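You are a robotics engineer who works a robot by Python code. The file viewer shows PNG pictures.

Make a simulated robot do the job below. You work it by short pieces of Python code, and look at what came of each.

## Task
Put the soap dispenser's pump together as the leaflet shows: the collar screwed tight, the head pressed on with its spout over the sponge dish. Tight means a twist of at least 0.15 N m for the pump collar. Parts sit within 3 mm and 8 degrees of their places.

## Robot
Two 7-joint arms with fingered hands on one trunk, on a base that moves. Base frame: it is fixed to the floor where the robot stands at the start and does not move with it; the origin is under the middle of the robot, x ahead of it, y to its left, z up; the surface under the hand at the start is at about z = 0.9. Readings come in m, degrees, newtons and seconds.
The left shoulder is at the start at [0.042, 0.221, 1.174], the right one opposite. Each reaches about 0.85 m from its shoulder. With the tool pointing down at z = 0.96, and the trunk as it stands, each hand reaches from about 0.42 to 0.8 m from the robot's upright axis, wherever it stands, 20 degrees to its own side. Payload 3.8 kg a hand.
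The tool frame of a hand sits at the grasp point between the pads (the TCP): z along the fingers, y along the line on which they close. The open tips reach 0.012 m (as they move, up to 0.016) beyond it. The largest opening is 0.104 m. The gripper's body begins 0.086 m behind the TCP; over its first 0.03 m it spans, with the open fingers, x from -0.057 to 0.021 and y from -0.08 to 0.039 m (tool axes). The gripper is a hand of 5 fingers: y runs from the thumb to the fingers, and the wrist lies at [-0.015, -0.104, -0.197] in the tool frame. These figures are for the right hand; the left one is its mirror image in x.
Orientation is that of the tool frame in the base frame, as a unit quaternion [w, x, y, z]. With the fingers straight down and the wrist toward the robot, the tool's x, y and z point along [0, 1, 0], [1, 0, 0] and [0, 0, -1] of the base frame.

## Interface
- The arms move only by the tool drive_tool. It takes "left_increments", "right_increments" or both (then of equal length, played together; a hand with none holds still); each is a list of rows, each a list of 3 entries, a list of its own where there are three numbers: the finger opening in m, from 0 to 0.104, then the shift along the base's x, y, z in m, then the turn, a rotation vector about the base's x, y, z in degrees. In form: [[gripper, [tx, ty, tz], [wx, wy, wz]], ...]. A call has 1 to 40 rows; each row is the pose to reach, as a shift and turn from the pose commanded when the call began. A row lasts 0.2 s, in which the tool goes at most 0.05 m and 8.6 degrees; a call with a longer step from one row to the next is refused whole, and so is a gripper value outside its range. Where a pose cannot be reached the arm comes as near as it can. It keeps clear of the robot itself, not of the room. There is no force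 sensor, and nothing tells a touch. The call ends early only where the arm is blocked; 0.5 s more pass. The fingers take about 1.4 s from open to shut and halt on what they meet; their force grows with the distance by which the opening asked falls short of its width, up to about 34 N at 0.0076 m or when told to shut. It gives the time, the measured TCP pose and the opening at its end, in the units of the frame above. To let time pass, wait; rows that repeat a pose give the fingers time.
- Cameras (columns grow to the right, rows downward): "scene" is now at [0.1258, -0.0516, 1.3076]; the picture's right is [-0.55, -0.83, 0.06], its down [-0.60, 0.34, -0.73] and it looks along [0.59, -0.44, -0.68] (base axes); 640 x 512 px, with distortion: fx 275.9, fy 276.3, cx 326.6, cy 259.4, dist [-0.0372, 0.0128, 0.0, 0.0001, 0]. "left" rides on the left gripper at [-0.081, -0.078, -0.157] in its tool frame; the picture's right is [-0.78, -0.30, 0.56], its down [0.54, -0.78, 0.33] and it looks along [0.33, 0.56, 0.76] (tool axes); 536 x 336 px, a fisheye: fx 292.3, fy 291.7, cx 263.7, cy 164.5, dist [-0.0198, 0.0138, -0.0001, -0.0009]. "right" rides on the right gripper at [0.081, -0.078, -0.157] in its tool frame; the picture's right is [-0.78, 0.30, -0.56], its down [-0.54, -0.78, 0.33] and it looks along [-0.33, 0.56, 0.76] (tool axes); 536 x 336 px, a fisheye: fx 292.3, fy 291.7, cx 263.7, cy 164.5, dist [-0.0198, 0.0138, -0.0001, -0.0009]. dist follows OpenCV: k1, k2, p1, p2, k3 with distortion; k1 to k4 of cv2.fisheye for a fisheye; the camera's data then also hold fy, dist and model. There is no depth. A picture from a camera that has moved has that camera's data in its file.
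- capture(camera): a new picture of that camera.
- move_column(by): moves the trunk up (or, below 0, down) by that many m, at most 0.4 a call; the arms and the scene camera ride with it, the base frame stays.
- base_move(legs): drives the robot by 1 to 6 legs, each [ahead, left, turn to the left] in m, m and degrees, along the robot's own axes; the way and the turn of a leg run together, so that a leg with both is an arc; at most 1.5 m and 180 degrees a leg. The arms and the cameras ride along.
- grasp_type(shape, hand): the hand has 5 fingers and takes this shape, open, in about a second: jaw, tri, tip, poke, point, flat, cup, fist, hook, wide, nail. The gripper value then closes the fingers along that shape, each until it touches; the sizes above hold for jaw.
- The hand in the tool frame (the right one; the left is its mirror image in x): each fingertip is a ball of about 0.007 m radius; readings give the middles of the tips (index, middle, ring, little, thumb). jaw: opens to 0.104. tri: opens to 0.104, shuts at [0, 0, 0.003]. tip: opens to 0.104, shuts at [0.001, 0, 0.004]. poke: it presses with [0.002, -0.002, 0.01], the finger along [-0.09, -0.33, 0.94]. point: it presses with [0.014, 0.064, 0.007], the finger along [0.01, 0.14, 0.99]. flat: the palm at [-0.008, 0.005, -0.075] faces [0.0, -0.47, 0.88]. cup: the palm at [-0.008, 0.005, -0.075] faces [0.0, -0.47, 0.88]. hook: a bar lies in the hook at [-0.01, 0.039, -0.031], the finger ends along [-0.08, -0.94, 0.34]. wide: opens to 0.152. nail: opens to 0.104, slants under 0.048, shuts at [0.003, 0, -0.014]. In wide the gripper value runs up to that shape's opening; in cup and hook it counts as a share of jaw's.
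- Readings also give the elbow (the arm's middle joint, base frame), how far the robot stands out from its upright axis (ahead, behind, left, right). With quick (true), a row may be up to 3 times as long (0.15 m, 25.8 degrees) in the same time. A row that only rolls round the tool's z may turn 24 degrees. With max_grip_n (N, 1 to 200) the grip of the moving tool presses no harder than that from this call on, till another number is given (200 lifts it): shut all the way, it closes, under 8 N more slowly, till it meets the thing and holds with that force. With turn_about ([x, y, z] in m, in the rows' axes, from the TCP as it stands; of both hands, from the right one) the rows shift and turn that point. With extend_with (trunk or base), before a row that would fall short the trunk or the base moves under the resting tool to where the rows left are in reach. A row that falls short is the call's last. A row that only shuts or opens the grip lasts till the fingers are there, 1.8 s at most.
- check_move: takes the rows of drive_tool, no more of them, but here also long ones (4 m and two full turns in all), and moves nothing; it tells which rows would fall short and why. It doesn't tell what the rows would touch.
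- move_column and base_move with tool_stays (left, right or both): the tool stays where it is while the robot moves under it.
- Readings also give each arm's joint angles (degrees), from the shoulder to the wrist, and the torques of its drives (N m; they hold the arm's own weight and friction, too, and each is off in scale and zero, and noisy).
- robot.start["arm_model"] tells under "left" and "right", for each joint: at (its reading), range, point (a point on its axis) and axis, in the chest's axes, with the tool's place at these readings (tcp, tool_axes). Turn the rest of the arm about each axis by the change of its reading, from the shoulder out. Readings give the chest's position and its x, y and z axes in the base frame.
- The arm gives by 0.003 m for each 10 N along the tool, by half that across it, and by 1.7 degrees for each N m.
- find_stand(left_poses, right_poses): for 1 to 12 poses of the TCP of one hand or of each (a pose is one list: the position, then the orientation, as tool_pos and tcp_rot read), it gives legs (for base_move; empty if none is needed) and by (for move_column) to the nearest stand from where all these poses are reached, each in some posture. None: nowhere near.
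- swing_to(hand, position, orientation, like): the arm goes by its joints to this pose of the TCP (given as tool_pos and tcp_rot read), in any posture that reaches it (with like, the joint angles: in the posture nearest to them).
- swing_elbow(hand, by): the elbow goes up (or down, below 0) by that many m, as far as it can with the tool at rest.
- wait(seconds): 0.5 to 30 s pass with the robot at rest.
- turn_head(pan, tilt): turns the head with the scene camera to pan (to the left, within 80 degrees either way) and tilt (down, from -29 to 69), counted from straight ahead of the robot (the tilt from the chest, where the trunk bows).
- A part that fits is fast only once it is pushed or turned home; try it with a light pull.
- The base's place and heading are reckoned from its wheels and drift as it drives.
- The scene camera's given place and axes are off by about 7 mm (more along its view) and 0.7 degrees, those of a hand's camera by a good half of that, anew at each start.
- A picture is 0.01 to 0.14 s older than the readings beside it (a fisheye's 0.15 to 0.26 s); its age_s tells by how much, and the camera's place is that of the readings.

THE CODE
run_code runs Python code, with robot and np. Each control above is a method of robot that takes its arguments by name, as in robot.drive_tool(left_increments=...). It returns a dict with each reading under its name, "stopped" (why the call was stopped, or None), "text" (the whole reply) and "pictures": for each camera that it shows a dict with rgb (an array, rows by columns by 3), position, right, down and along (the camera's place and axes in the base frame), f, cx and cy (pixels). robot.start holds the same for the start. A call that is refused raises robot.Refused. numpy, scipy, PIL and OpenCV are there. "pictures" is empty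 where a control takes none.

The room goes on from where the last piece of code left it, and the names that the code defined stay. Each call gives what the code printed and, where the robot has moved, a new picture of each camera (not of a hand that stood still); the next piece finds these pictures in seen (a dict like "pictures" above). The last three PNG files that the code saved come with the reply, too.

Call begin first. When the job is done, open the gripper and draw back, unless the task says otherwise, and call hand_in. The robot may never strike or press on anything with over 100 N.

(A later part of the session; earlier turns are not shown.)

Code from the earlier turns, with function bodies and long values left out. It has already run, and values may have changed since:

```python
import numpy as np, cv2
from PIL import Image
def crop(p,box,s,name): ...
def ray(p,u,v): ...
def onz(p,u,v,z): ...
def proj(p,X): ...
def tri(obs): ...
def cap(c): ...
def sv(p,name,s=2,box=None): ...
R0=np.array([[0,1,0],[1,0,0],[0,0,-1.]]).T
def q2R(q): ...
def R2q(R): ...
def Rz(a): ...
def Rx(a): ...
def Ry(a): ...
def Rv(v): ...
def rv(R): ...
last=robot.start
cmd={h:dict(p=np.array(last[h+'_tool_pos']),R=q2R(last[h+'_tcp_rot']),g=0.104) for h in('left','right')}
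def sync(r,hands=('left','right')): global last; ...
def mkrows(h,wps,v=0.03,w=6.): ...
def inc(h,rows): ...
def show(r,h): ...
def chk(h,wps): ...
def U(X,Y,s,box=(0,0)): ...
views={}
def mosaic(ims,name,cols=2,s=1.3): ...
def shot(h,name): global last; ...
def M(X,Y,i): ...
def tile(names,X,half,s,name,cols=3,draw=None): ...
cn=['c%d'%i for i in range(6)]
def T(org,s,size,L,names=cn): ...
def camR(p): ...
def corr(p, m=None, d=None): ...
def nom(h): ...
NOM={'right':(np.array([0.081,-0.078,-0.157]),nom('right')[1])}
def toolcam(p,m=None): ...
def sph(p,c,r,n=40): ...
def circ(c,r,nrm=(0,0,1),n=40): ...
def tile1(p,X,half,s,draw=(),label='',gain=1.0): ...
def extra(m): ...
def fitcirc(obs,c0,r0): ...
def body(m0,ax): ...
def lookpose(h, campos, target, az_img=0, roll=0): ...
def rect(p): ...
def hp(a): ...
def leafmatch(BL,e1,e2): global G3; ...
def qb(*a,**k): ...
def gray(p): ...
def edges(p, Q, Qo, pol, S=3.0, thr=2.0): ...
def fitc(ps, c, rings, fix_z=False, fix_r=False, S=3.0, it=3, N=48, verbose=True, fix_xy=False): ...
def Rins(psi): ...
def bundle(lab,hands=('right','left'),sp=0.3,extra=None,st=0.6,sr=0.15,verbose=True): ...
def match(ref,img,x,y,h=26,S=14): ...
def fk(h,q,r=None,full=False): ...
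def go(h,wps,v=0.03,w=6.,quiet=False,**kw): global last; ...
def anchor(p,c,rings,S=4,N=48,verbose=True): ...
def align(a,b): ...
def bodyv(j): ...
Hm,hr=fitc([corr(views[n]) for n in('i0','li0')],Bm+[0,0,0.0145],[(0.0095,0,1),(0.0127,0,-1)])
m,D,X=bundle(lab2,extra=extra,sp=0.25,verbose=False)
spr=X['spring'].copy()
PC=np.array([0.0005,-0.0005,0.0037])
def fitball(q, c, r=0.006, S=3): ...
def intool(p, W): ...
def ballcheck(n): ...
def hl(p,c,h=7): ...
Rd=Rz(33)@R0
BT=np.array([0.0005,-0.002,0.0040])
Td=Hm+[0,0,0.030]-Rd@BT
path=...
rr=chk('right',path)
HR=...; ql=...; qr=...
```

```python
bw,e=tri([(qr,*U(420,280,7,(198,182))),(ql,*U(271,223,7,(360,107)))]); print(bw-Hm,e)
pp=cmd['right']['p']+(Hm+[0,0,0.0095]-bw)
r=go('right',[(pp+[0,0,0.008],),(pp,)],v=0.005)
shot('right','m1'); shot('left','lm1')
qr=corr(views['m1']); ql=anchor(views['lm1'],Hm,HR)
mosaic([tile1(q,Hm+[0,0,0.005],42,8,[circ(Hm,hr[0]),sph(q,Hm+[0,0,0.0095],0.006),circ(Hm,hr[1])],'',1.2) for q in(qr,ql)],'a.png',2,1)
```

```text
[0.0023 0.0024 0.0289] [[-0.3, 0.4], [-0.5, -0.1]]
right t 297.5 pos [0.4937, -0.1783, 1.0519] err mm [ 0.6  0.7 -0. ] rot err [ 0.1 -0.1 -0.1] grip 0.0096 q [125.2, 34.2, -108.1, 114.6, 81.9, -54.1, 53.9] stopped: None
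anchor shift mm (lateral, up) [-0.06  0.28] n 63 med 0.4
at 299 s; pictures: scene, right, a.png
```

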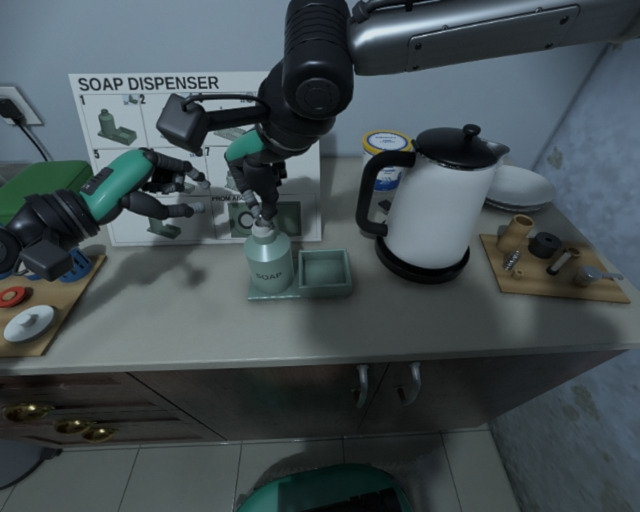

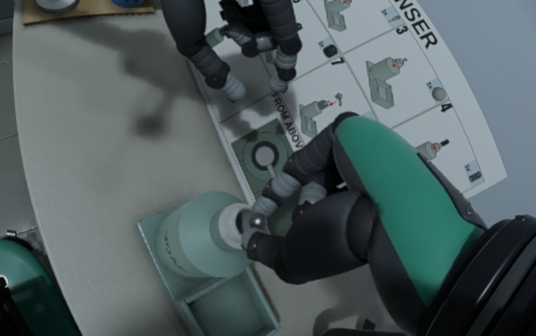

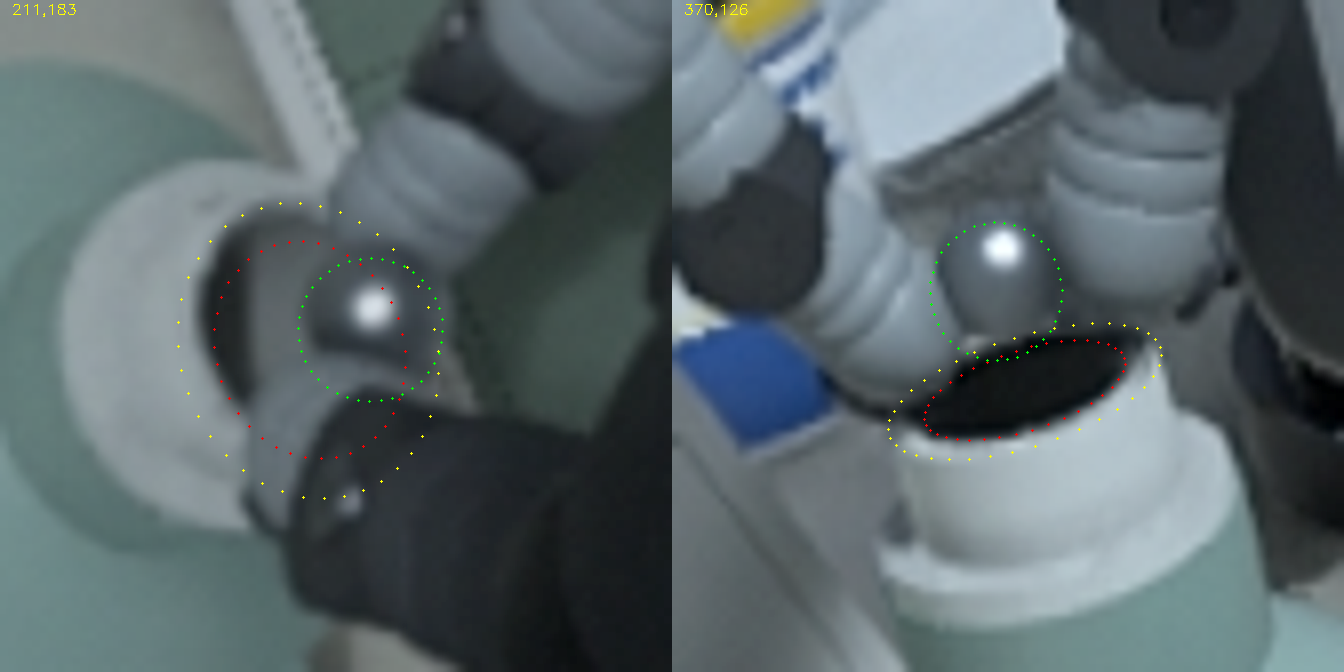

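```python
r=go('right',[(cmd['right']['p']+[0.0002,0.001,-0.0015],),(None,)])
r=go('right',[(None,None,0.016),(None,),(None,),(None,),(None,)])
shot('left','lm2')
r=go('right',[(cmd['right']['p']+[0,0,0.02],)],v=0.01)
# camera straight over the bore
pv,Rvw=lookpose('right',Hm+[-0.004,0,0.20],Hm,-25,0) if False else (None,None)
Rvw=Rz(10)@R0; 
def camover(R,cam): return np.array(cam)-R@NOM['right'][0]
pv=camover(Rvw,Hm+[-0.003,0,0.20]); print(pv)
mosaic([tile1(corr(views['lm2']),Hm+[0,0,0.005],42,8,[],'',1.2)],'a.png',1,1)
```

```text
right t 299.0 pos [0.4943, -0.1782, 1.052] err mm [ 1.  -0.2  1.6] rot err [ 0.  -0.2 -0.1] grip 0.0097 q [125.2, 34.0, -108.2, 114.5, 81.7, -54.1, 54.0] stopped: None
right t 300.9 pos [0.4948, -0.177, 1.0498] err mm [ 1.5  1.  -0.6] rot err [ 0.   0.  -0.1] grip 0.0159 q [125.1, 34.0, -108.2, 114.5, 81.6, -54.0, 54.1] stopped: None
right t 302.2 pos [0.4932, -0.1781, 1.0709] err mm [-0.1 -0.1  0.5] rot err [ 0.  -0.2 -0.2] grip 0.0158 q [126.4, 34.4, -106.2, 113.7, 84.7, -56.0, 52.0] stopped: None
[ 0.5813 -0.2435  1.0803]
at 302 s; pictures: scene, right, a.png
```

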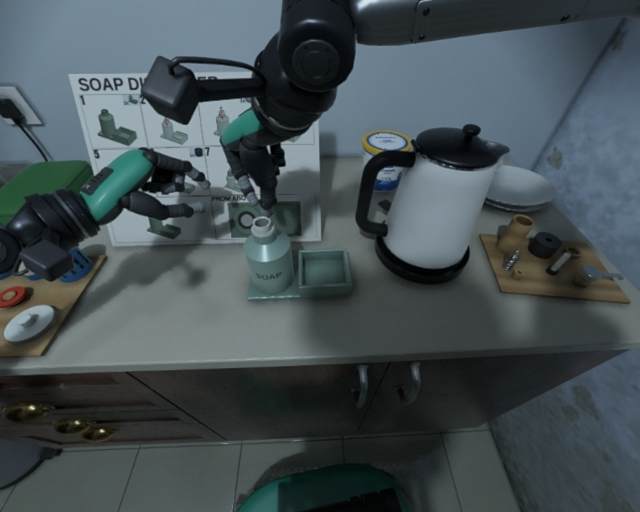

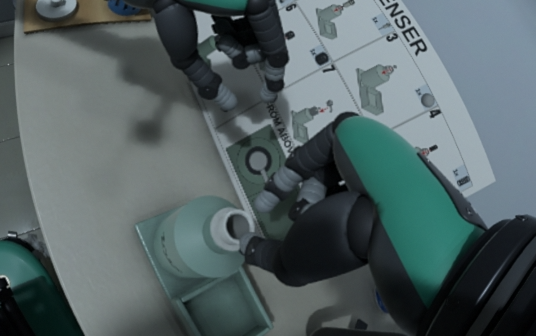

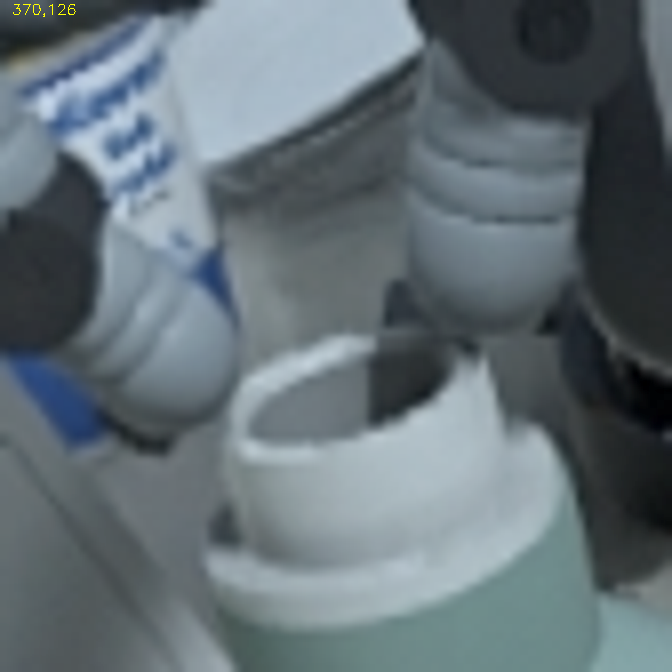

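```python
r=go('right',[([0.52,-0.2,1.09],Rz(20)@R0),(pv,Rvw)],v=0.02); print(r['right_elbow'])
p=shot('right','n0'); q=corr(p)
mosaic([tile1(q,Hm,32,10,[circ(Hm,hr[0])],'',1.5),tile1(q,Hm,32,10,[],'',2.2)],'a.png',2,1)
```

```text
right t 304.3 pos [0.5814, -0.2433, 1.0787] err mm [ 0.1  0.2 -1.6] rot err [ 0.1  0.2 -0.4] grip 0.0158 q [127.4, 33.1, -111.1, 100.8, 82.8, -61.9, 61.9] stopped: None
[0.2978, -0.5502, 1.3049]
at 305 s; pictures: scene, right, a.png
```

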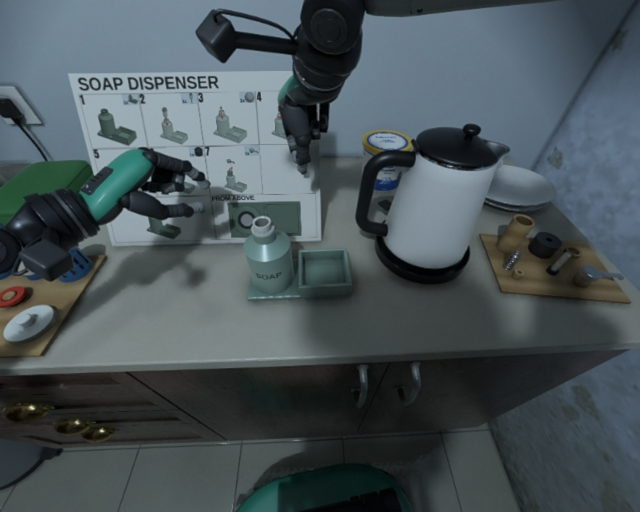

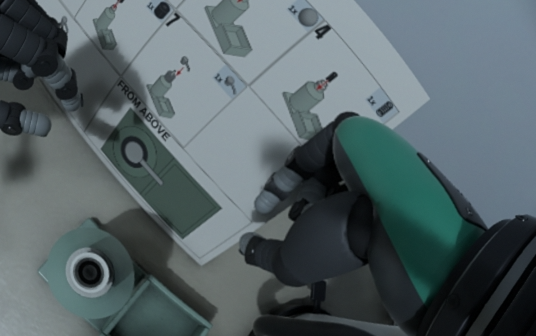

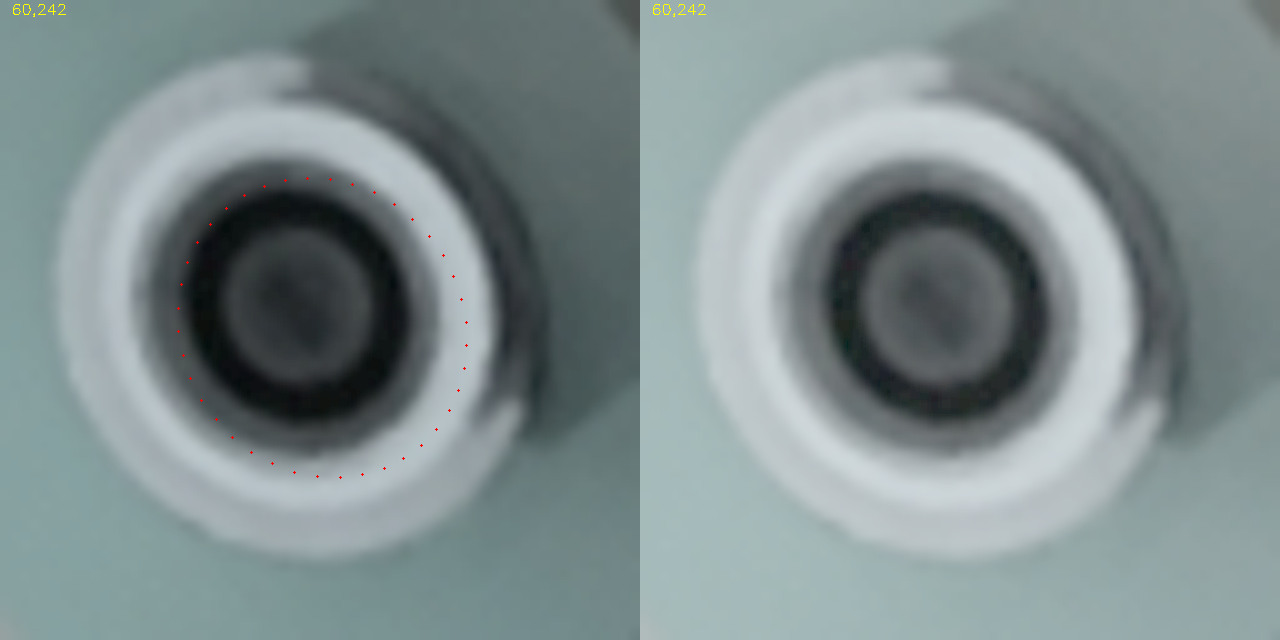

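```python
for ns in (['n0'],['m0'],['i0']): fitc([corr(views[n]) for n in ns],Hm,HR,fix_z=True,fix_r=True,S=5)
Hm2,hr2=fitc([corr(views[n]) for n in('n0','m0','lm0','i0')],Hm+[0,0.001,0],HR,S=4)
pis=X['piston'].copy(); col=X['hole'].copy(); hd=X['head'].copy()
cs=[corr(views[n]) for n in cn]
col,cr=fitc(cs,col,[(0.021,0,0),(0.005,0,1)],S=2.5)
hd,hdr=fitc(cs,hd,[(0.0125,0,0)],S=2.5)
pis,pr=fitc(cs,pis,[(0.0042,0,-1)],S=1.5)
zb=0.909
def partsdraw(): return [circ(col,cr[0]),circ(col,cr[1]),circ([col[0],col[1],zb],cr[0]),circ(pis,pr[0],n=16),circ([pis[0],pis[1],zb],0.0085,n=20),circ([pis[0],pis[1],zb+0.005],0.0085,n=20),circ(hd,hdr[0]),circ(hd-[0,0,0.016],hdr[0])]
mosaic([tile1(corr(views[n]),(col+pis+hd)/3-[0,0,0.01],84,4,partsdraw(),n,1.4) for n in('c4','c5','j0','c1')],'a.png',2,1)
```

```text
c [ 0.4935 -0.1751  1.0373] r [0.0096 0.0131] n 91 med res 0.12
c [ 0.493  -0.1747  1.0373] r [0.0096 0.0131] n 81 med res 0.31
c [ 0.4934 -0.1772  1.0373] r [0.0096 0.0131] n 100 med res 0.29
c [ 0.4936 -0.1771  1.0372] r [0.0094 0.0131] n 299 med res 0.4
c [ 0.4741 -0.7011  0.9385] r [0.0224 0.005 ] n 540 med res 0.2
c [ 0.3899 -0.7202  0.9392] r [0.0146] n 226 med res 0.27
c [ 0.4205 -0.6834  0.9568] r [0.0049] n 280 med res 0.29
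at 305 s; pictures: a.png
```

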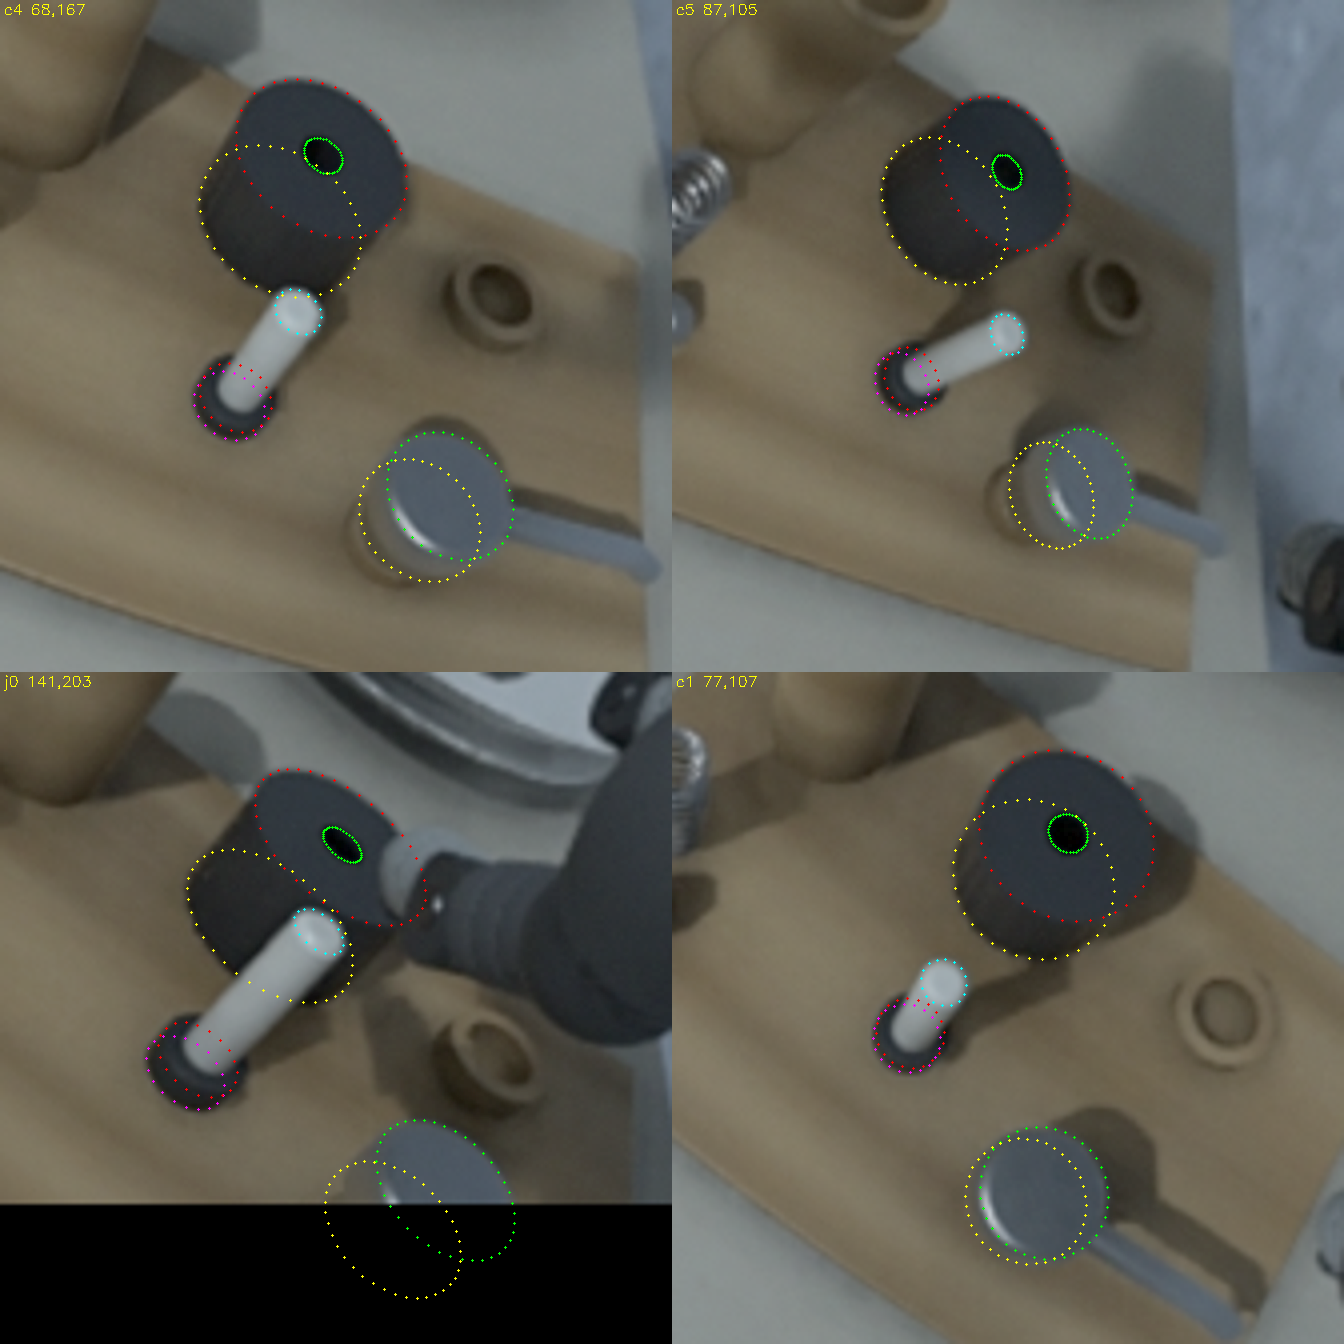

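```python
r=go('right',[([0.52,-0.24,1.17],Rz(25)@R0),([0.45,-0.35,1.2],Rd),([0.43,-0.58,1.2],),([0.42,-0.63,1.08],Rz(45)@R0)]); print(r['right_elbow'])
r=robot.grasp_type(shape='tri',hand='right'); cmd['right']['g']=0.104
r=go('right',[(None,None,0.028),(None,)],quiet=True)
Rs=Rz(50)@Rx(-8)@R0; PCs=np.array([0.0002,0.0012,0.0035])
Gs=spr-[0,0,0.0065]; Ts=Gs-Rs@PCs
r=go('right',[(Ts+[0,0,0.06],Rs),(Ts+[0,0,0.024],Rs)],v=0.012); print(r['right_elbow'])
p=shot('right','s0'); q=corr(p); print(p['tips'].tolist(),'spring in tool',intool(p,Gs),p['tR'].T@(Gs-p['tp']))
Image.fromarray(tile1(q,spr,70,6,[circ(spr,0.0082),circ([spr[0],spr[1],zb],0.0082),circ(X['stand'],0.017)],'',1.3)).save('a.png')
sv(cap('scene'),'b.png',6,(460,150,640,310))
```

```text
right t 309.7 pos [0.4195, -0.6286, 1.0812] err mm [-0.5  1.4  1.2] rot err [ 0.3  0.  -0.4] grip 0.0158 q [128.3, 101.7, -99.9, 105.2, 112.9, -83.0, -37.3] stopped: None
[0.05, -0.7033, 1.1528]
right t 315.3 pos [0.4472, -0.6077, 0.9656] err mm [1.5 1.4 0.7] rot err [-0.  -0.1 -0.4] grip 0.0286 q [118.1, 103.3, -109.4, 112.0, 106.5, -60.8, -47.8] stopped: None
[0.0376, -0.7029, 1.1484]
[[0.0089, 0.0205, 0.0047], [-0.0088, 0.0216, 0.0041], [-0.0246, -0.0069, -0.0558], [-0.036, -0.0074, -0.0614], [-0.0001, -0.0225, 0.0032]] spring in tool [ 0.0029 -0.0011  0.0275] [ 0.0037 -0.0007  0.0281]
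at 316 s; pictures: scene, right, a.png, b.png
```

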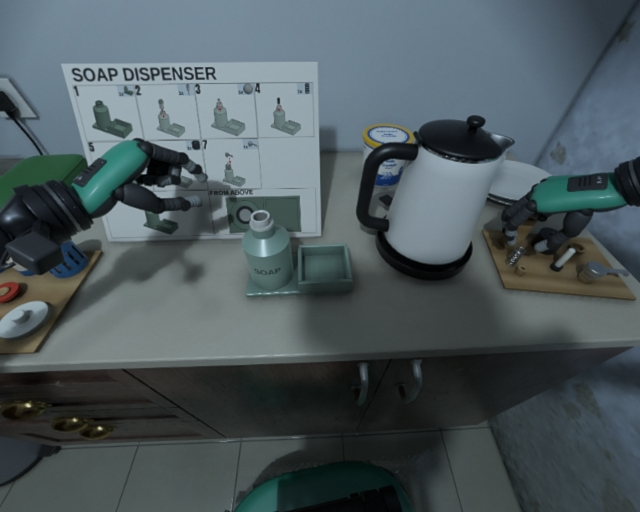

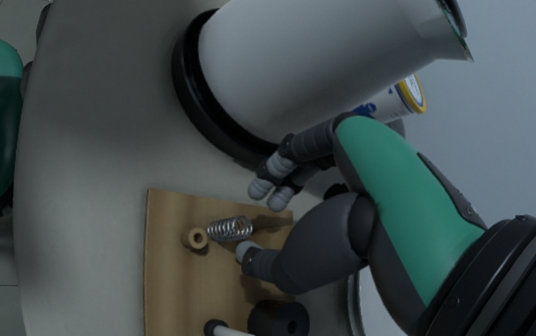

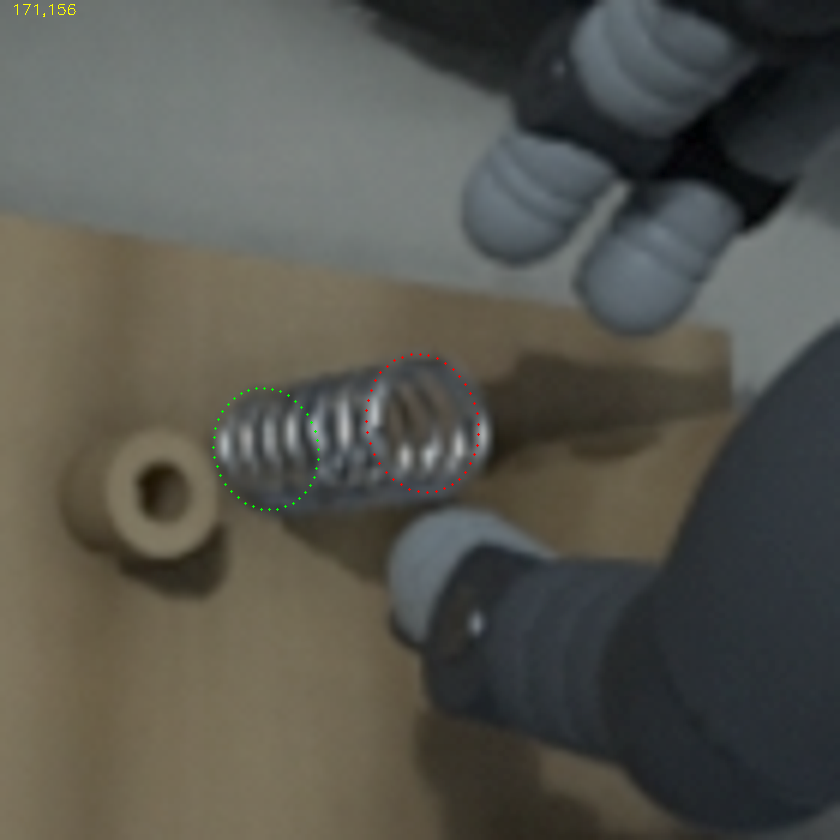

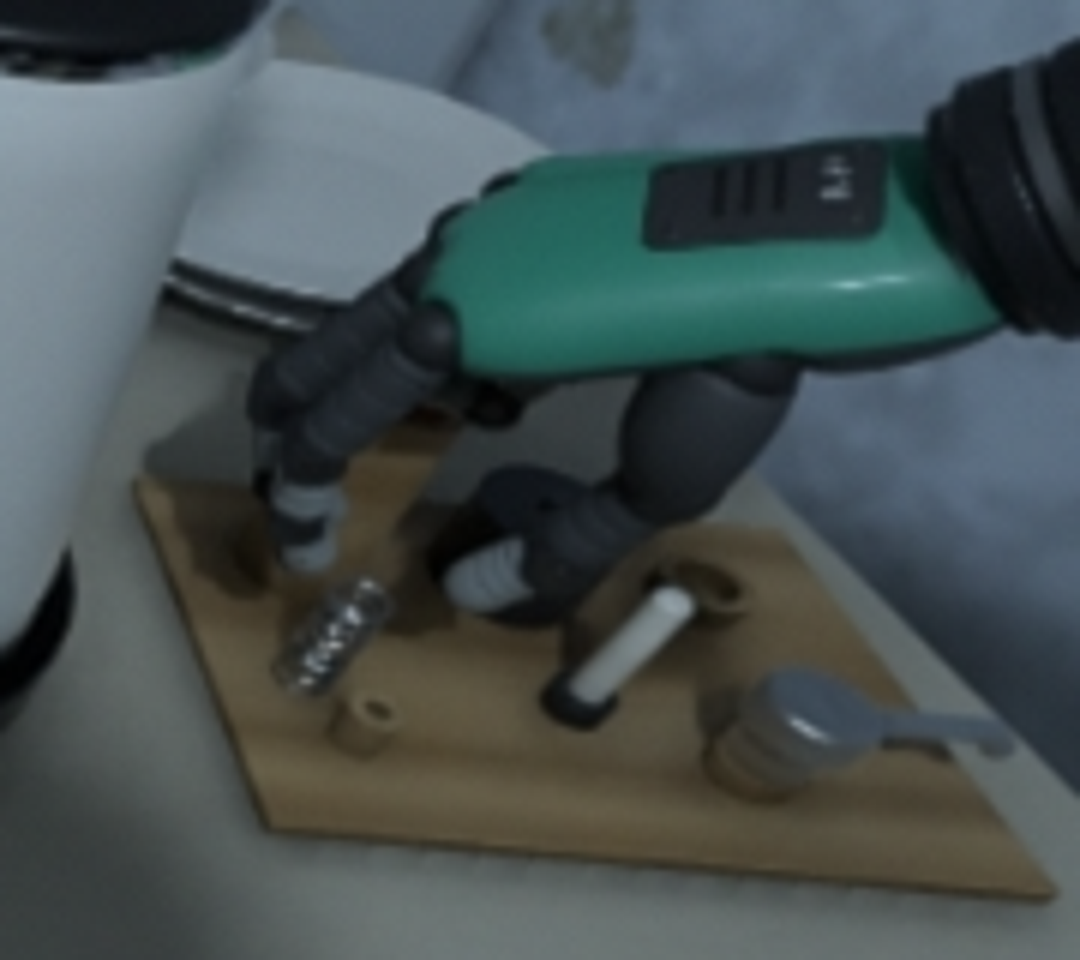

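```python
Tn=cmd['right']['p']+Rs@(np.array([0.0021,-0.0008,0.027])-PCs); print(Tn,Ts)
r=go('right',[(Tn+[0,0,0.015],),(Tn,)],v=0.006)
p=shot('right','s1'); t=toolcam(p); print('spring in tool',intool(p,Gs),p['tR'].T@(Gs-p['tp']))
upT=Rs.T@[0,0,1.]
def sprT(c): return [circ(c+upT*0.0065,0.0082,upT),circ(c-upT*0.0285,0.0082,upT)]
mosaic([tile1(t,PCs,48,7,[],'',1.3),tile1(t,PCs,48,7,sprT(PCs),'',1.3)],'a.png',2,1)
```

```text
[ 0.4455 -0.6115  0.9414] [ 0.4457 -0.6091  0.9409]
right t 317.2 pos [0.446, -0.6097, 0.9411] err mm [ 0.5  1.8 -0.3] rot err [ 0.1 -0.2 -0.5] grip 0.0286 q [115.9, 103.4, -111.7, 111.2, 106.6, -57.1, -50.3] stopped: None
spring in tool [-0.0005  0.0016  0.0036] [0.0008 0.0017 0.0035]
at 318 s; pictures: scene, right, a.png
```

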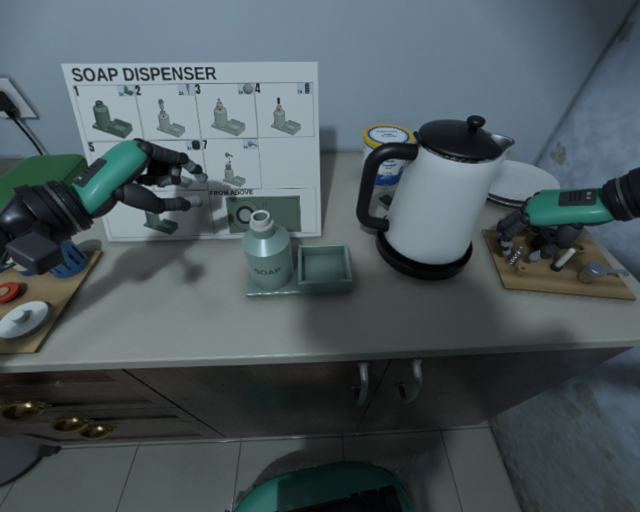

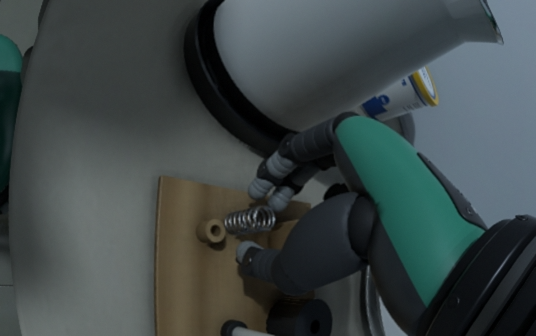

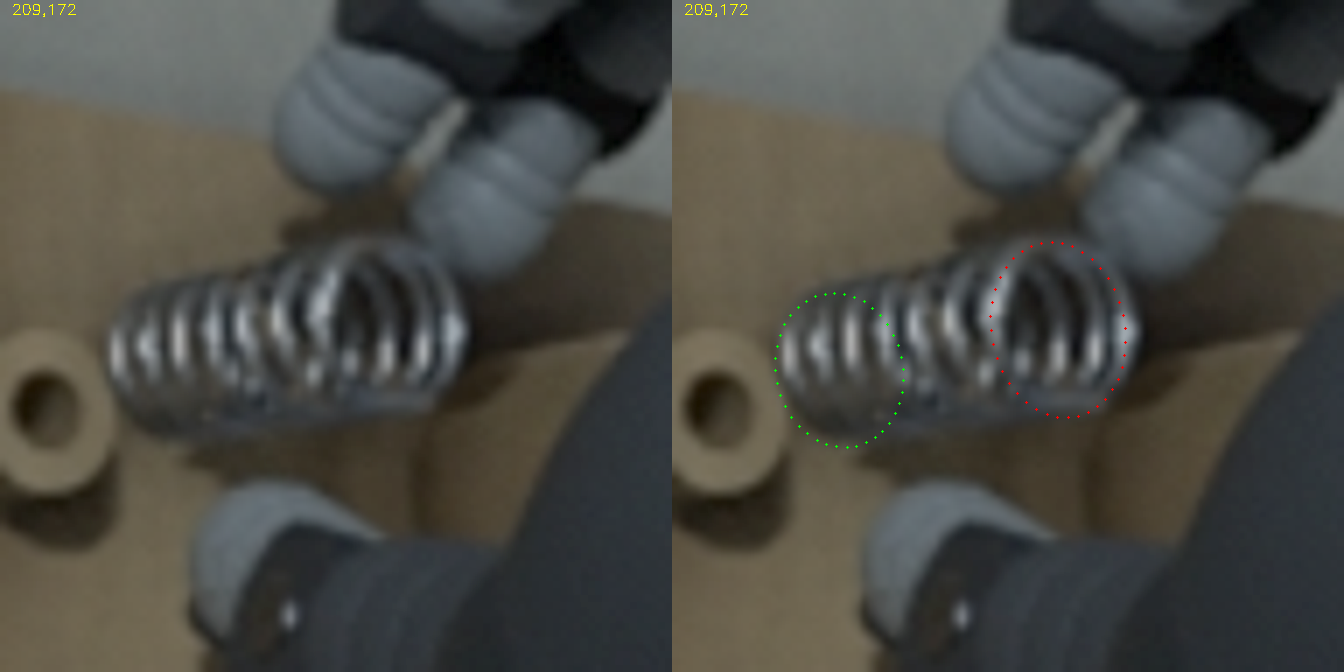

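```python
r=go('right',[(None,None,0.021),(None,None,0.0),(None,),(None,)],max_grip_n=3)
p=shot('right','s2'); print(p['tips'][[0,1,4]].tolist(),last['right_grip_width'])
r=go('right',[(cmd['right']['p']+[0,0,0.008],)],v=0.004)
robot.wait(seconds=2)
p=shot('right','s3'); print(p['tips'][[0,1,4]].tolist(),last['right_grip_width'])
mosaic([tile1(toolcam(views[n]),PCs,48,7,sprT(PCs),n,1.3) for n in('s2','s3')],'a.png',2,1)
```

```text
right t 320.1 pos [0.4458, -0.6098, 0.9412] err mm [ 0.3  1.7 -0.2] rot err [ 0.1 -0.1 -0.5] grip 0.0117 q [116.0, 103.4, -111.7, 111.2, 106.6, -57.1, -50.3] stopped: None
[[0.008, 0.0125, 0.004], [-0.009, 0.0131, 0.004], [0.0, -0.0129, 0.0032]] 0.0117
right t 321.4 pos [0.4488, -0.6117, 0.9492] err mm [ 3.3 -0.2 -0.2] rot err [ 0.1 -0.1 -0.5] grip 0.0117 q [116.2, 103.2, -110.6, 111.1, 106.8, -58.2, -49.8] stopped: None
[[0.008, 0.0125, 0.004], [-0.0082, 0.0122, 0.0043], [0.0006, -0.0142, 0.0028]] 0.0113
at 324 s; pictures: scene, right, a.png
```

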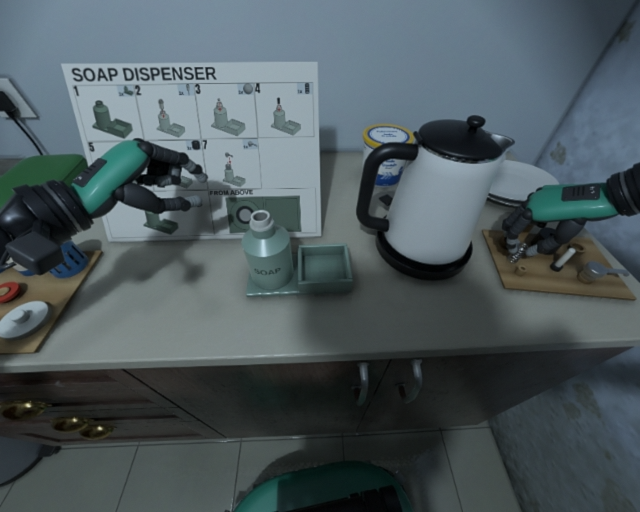

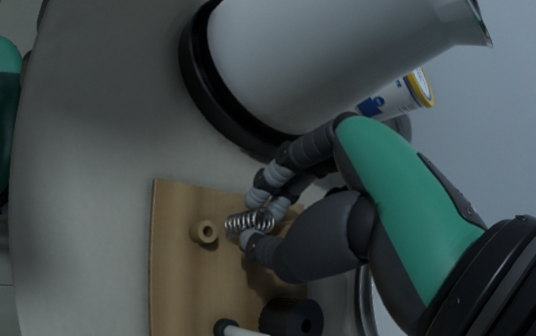

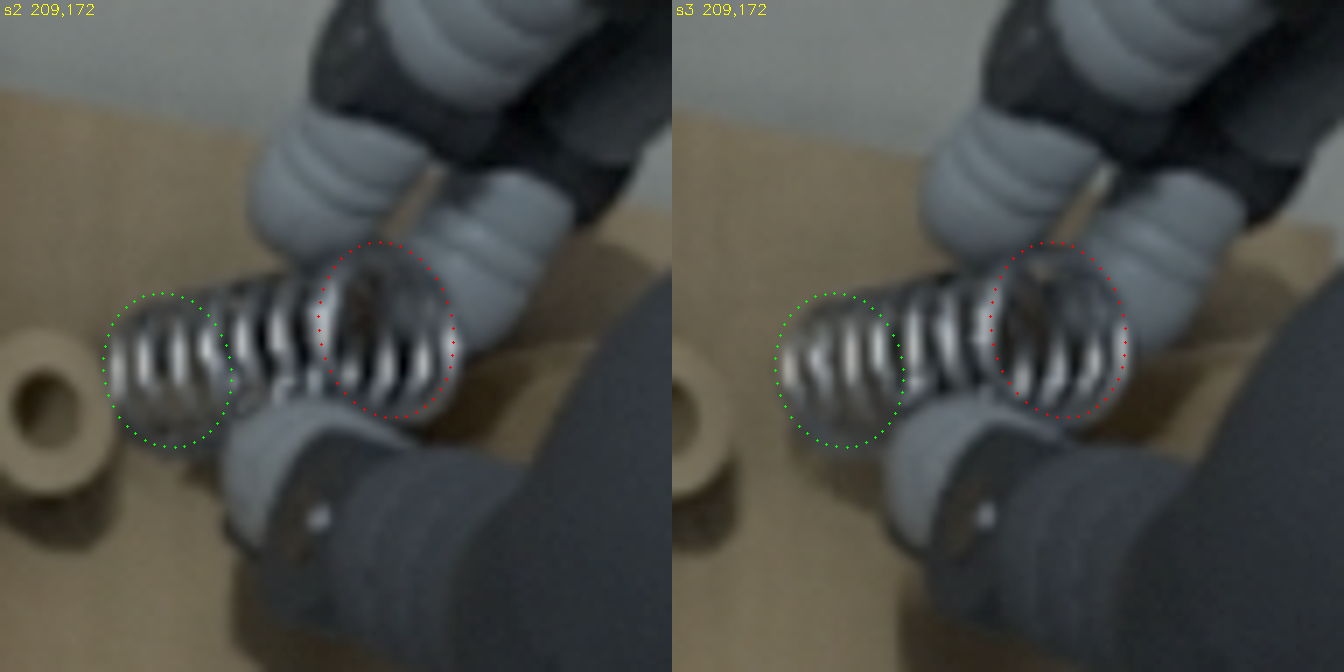

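```python
Hm=np.array([0.4935,-0.1762,1.0373])
Rs2=Rz(33)@Rx(-8)@R0
Td=Hm+[0,0,0.012+0.0285]-Rs2@np.array([0.0002,0.0005,0.0035])
def carry(Rc,Td,zc=1.20,gmin=0.003):
    p0=cmd['right']['p']
    path=[([p0[0]-0.005,p0[1],1.03],),([0.42,-0.63,1.12],Rc),([0.43,-0.58,zc],),([0.45,-0.33,zc],),([Td[0],Td[1],max(Td[2]+0.05,1.15)],),(Td,)]
    rr=chk('right',path)
    if 'every row' not in rr['text']: return False
    for i,wp in enumerate(path):
        r=go('right',[wp],v=0.02 if i in(0,5) else 0.03,quiet=i<5)
        if r['stopped'] or r['right_grip_width']<gmin: print('halt',r['right_grip_width']); return False
    print(r['right_elbow']); return True
if carry(Rs2,Td):
    shot('right','s4'); shot('left','ls4')
    qr=anchor(views['s4'],Hm,HR); ql=anchor(views['ls4'],Hm,HR)
    def sprW(b): return [circ(Hm,hr[0]),circ(b,0.0082),circ(b+[0,0,0.035],0.0082)]
    mosaic([tile1(q,Hm+[0,0,0.02],56,6,sprW(Hm+[0,0,0.012]),'',1.2) for q in(qr,ql)],'a.png',2,1)
```

```text
every row is in reach
right fingertips at the last pose, as now bent (base frame): [[0.502, -0.162, 1.077], [0.509, -0.176, 1.079], [0.498, -0.192, 1.145], [0.503, -0.201, 1.153], [0.483, -0.182, 1.078]]
right t 333.3 pos [0.494, -0.175, 1.0798] err mm [ 1.1  1.2 -1.5] rot err [ 0.2  0.2 -0.5] grip 0.0106 q [120.3, 31.9, -94.0, 113.4, 78.1, -71.3, 51.3] stopped: None
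[0.3188, -0.542, 1.2678]
anchor shift mm (lateral, up) [-0.46 -1.08] n 70 med 0.5
anchor shift mm (lateral, up) [0.27 0.13] n 82 med 0.39
at 334 s; pictures: scene, right, a.png
```

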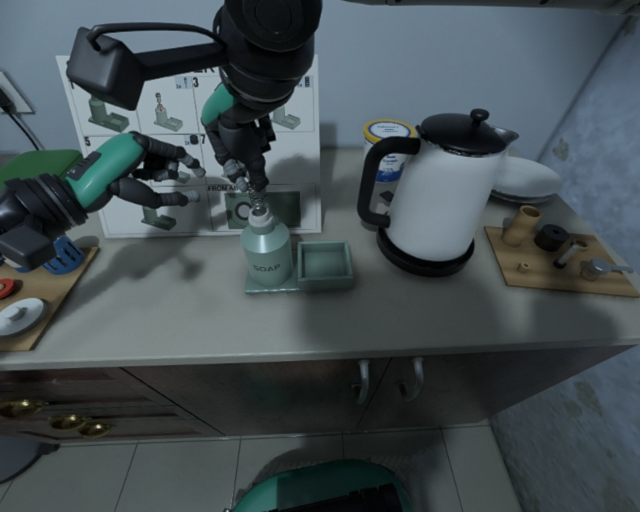

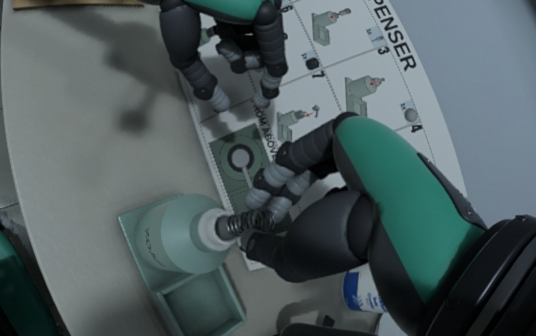

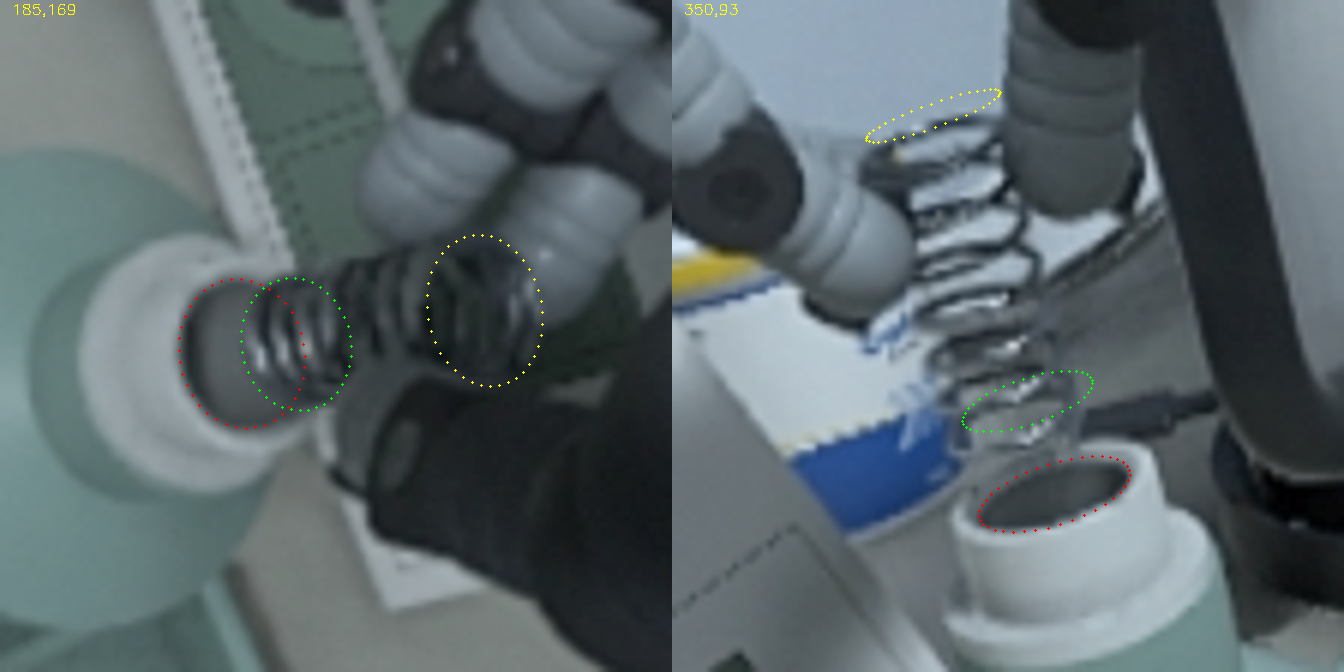

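```python
bw,e=tri([(qr,*U(297,342,6,(185,169))),(ql,*U(343,426,6,(350,93)))]); print(bw-Hm,e)
tw,e=tri([(qr,*U(480,313,6,(185,169))),(ql,*U(259,138,6,(350,93)))]); print(tw-Hm,e)
def place(bw,tw,target,tp,frac=1.0):
    a_=(tw-bw)/np.linalg.norm(tw-bw); dR=Rv(rv(align(a_,np.array([0,0,1.])))*frac); print('turn',rv(dR))
    return cmd['right']['p']+target-(tp+dR@(bw-tp)),dR@cmd['right']['R']
pp,RR=place(bw,tw,Hm+[0,0,0.004],views['s4']['tp'])
r=go('right',[(pp+[0,0,0.004],RR),(pp,)],v=0.004,w=2)
shot('right','s5'); shot('left','ls5')
qr=anchor(views['s5'],Hm,HR); ql=anchor(views['ls5'],Hm,HR)
mosaic([tile1(q,Hm+[0,0,0.016],48,7,sprW(Hm+[0,0,0.004]),'',1.2) for q in(qr,ql)],'a.png',2,1)
```

```text
[ 0.0028 -0.0006  0.0086] [[0.3, -0.3], [0.5, 0.1]]
[ 0.0016 -0.0007  0.0443] [[0.2, -0.2], [0.3, 0.1]]
turn [-0.1721  2.0042  0.    ]
right t 335.3 pos [0.4938, -0.1746, 1.0771] err mm [2.5 1.  0.3] rot err [ 0.1 -0.  -0.4] grip 0.0088 q [119.6, 31.4, -93.7, 112.1, 79.6, -71.7, 50.2] stopped: None
anchor shift mm (lateral, up) [-0.14 -0.2 ] n 67 med 0.53
anchor shift mm (lateral, up) [0.22 0.15] n 77 med 0.3
at 336 s; pictures: scene, right, a.png
```

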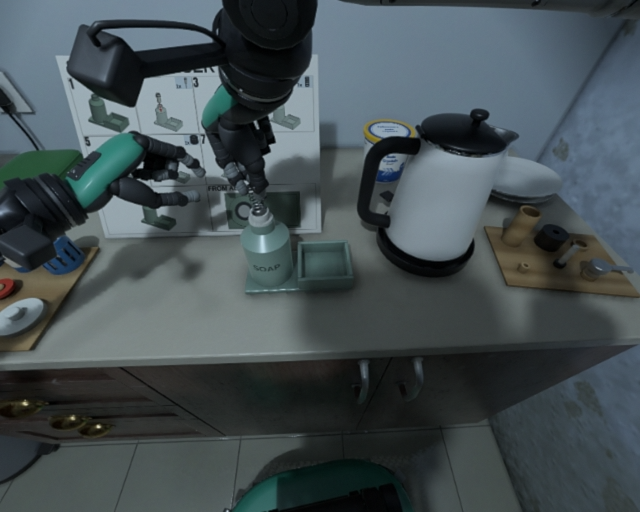

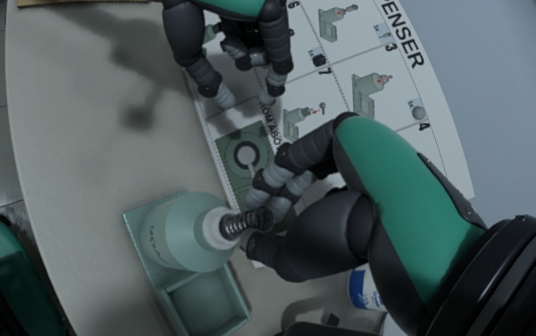

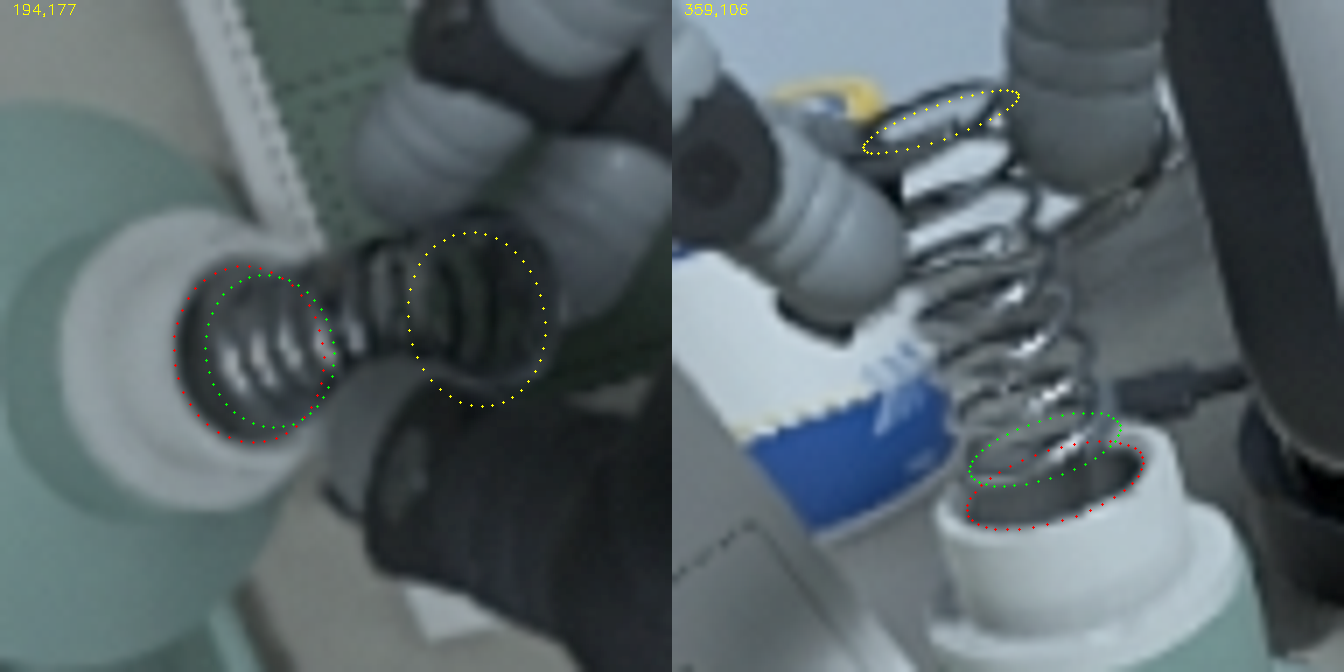

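```python
pp=cmd['right']['p']+[-0.0006,-0.0005,0]
r=go('right',[(pp+[0,0,-0.001],),(pp+[0,0,-0.011],)],v=0.003)
shot('right','s6'); shot('left','ls6')
mosaic([tile1(corr(views[n]),Hm+[0,0,0.012],48,7,[circ(Hm,hr[0])],'',1.2) for n in('s6','ls6')],'a.png',2,1)
```

```text
right t 337.8 pos [0.4935, -0.1751, 1.0657] err mm [ 2.8  1.  -0.1] rot err [ 0.1 -0.  -0.4] grip 0.0103 q [118.7, 31.4, -94.4, 112.8, 78.1, -71.1, 51.1] stopped: None
at 339 s; pictures: scene, right, a.png
```

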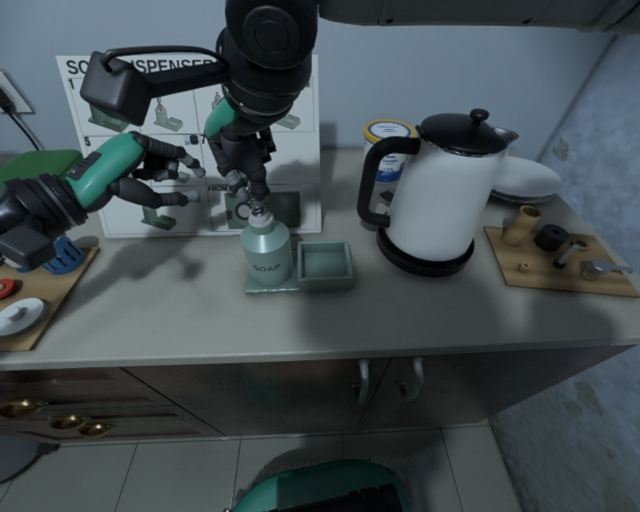

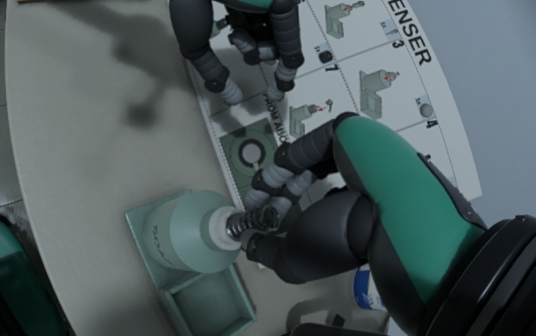

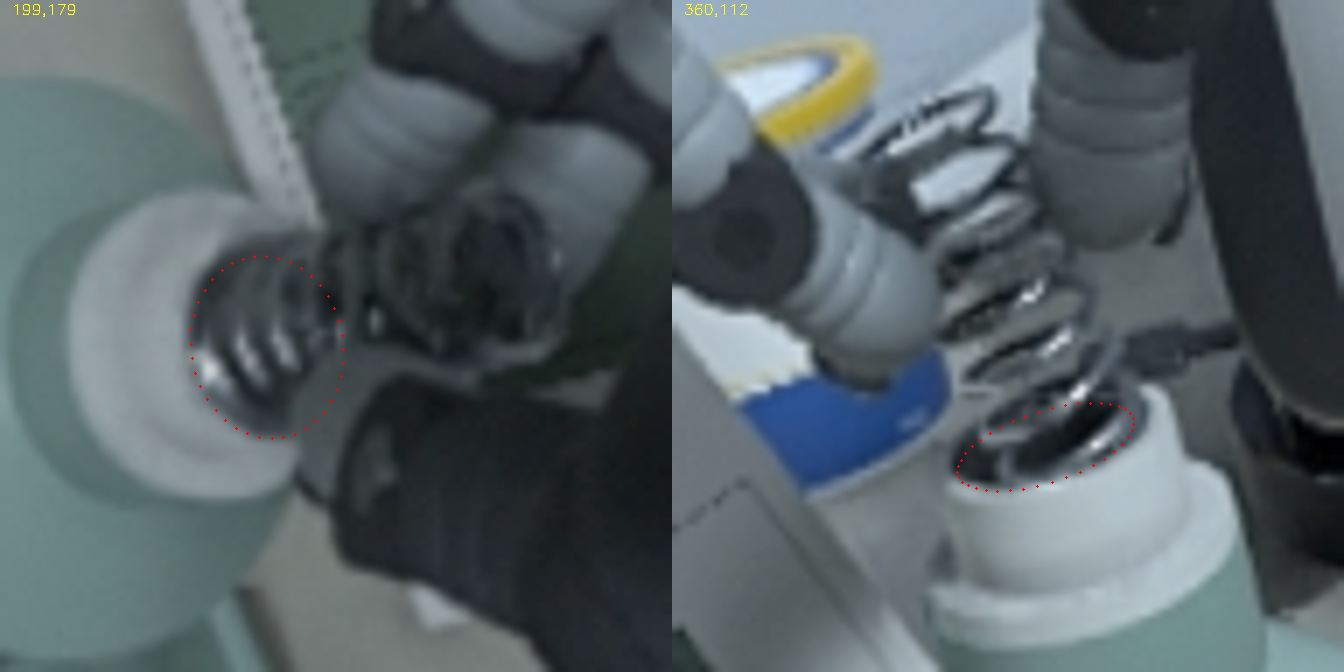

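```python
qr=anchor(views['s6'],Hm,HR); ql=anchor(views['ls6'],Hm,HR)
tw,e=tri([(qr,*U(503,272,7,(199,179))),(ql,*U(248,135,7,(360,112)))]); print(tw-Hm,e)
bw,e=tri([(qr,*U(262,345,7,(199,179))),(ql,*U(390,447,7,(360,112)))]); print(bw-Hm,e,np.linalg.norm(tw-bw))
a_=(tw-bw)/np.linalg.norm(tw-bw)
mosaic([tile1(q,Hm+[0,0,0.016],37,9,dd,'',1.3) for dd in ([],[circ(Hm,hr[0]),circ(bw,0.0085,a_),circ(tw,0.0085,a_)]) for q in(qr,ql)],'a.png',2,1)
```

```text
anchor shift mm (lateral, up) [-0.79 -0.72] n 55 med 0.58
anchor shift mm (lateral, up) [ 1.55 -0.07] n 69 med 0.4
[0.0049 0.0009 0.0343] [[-0.3, 0.3], [-0.4, -0.1]]
[ 0.0004 -0.0008 -0.001 ] [[-0.0, 0.0], [-0.1, -0.0]] 0.03556871344395724
at 339 s; pictures: a.png
```

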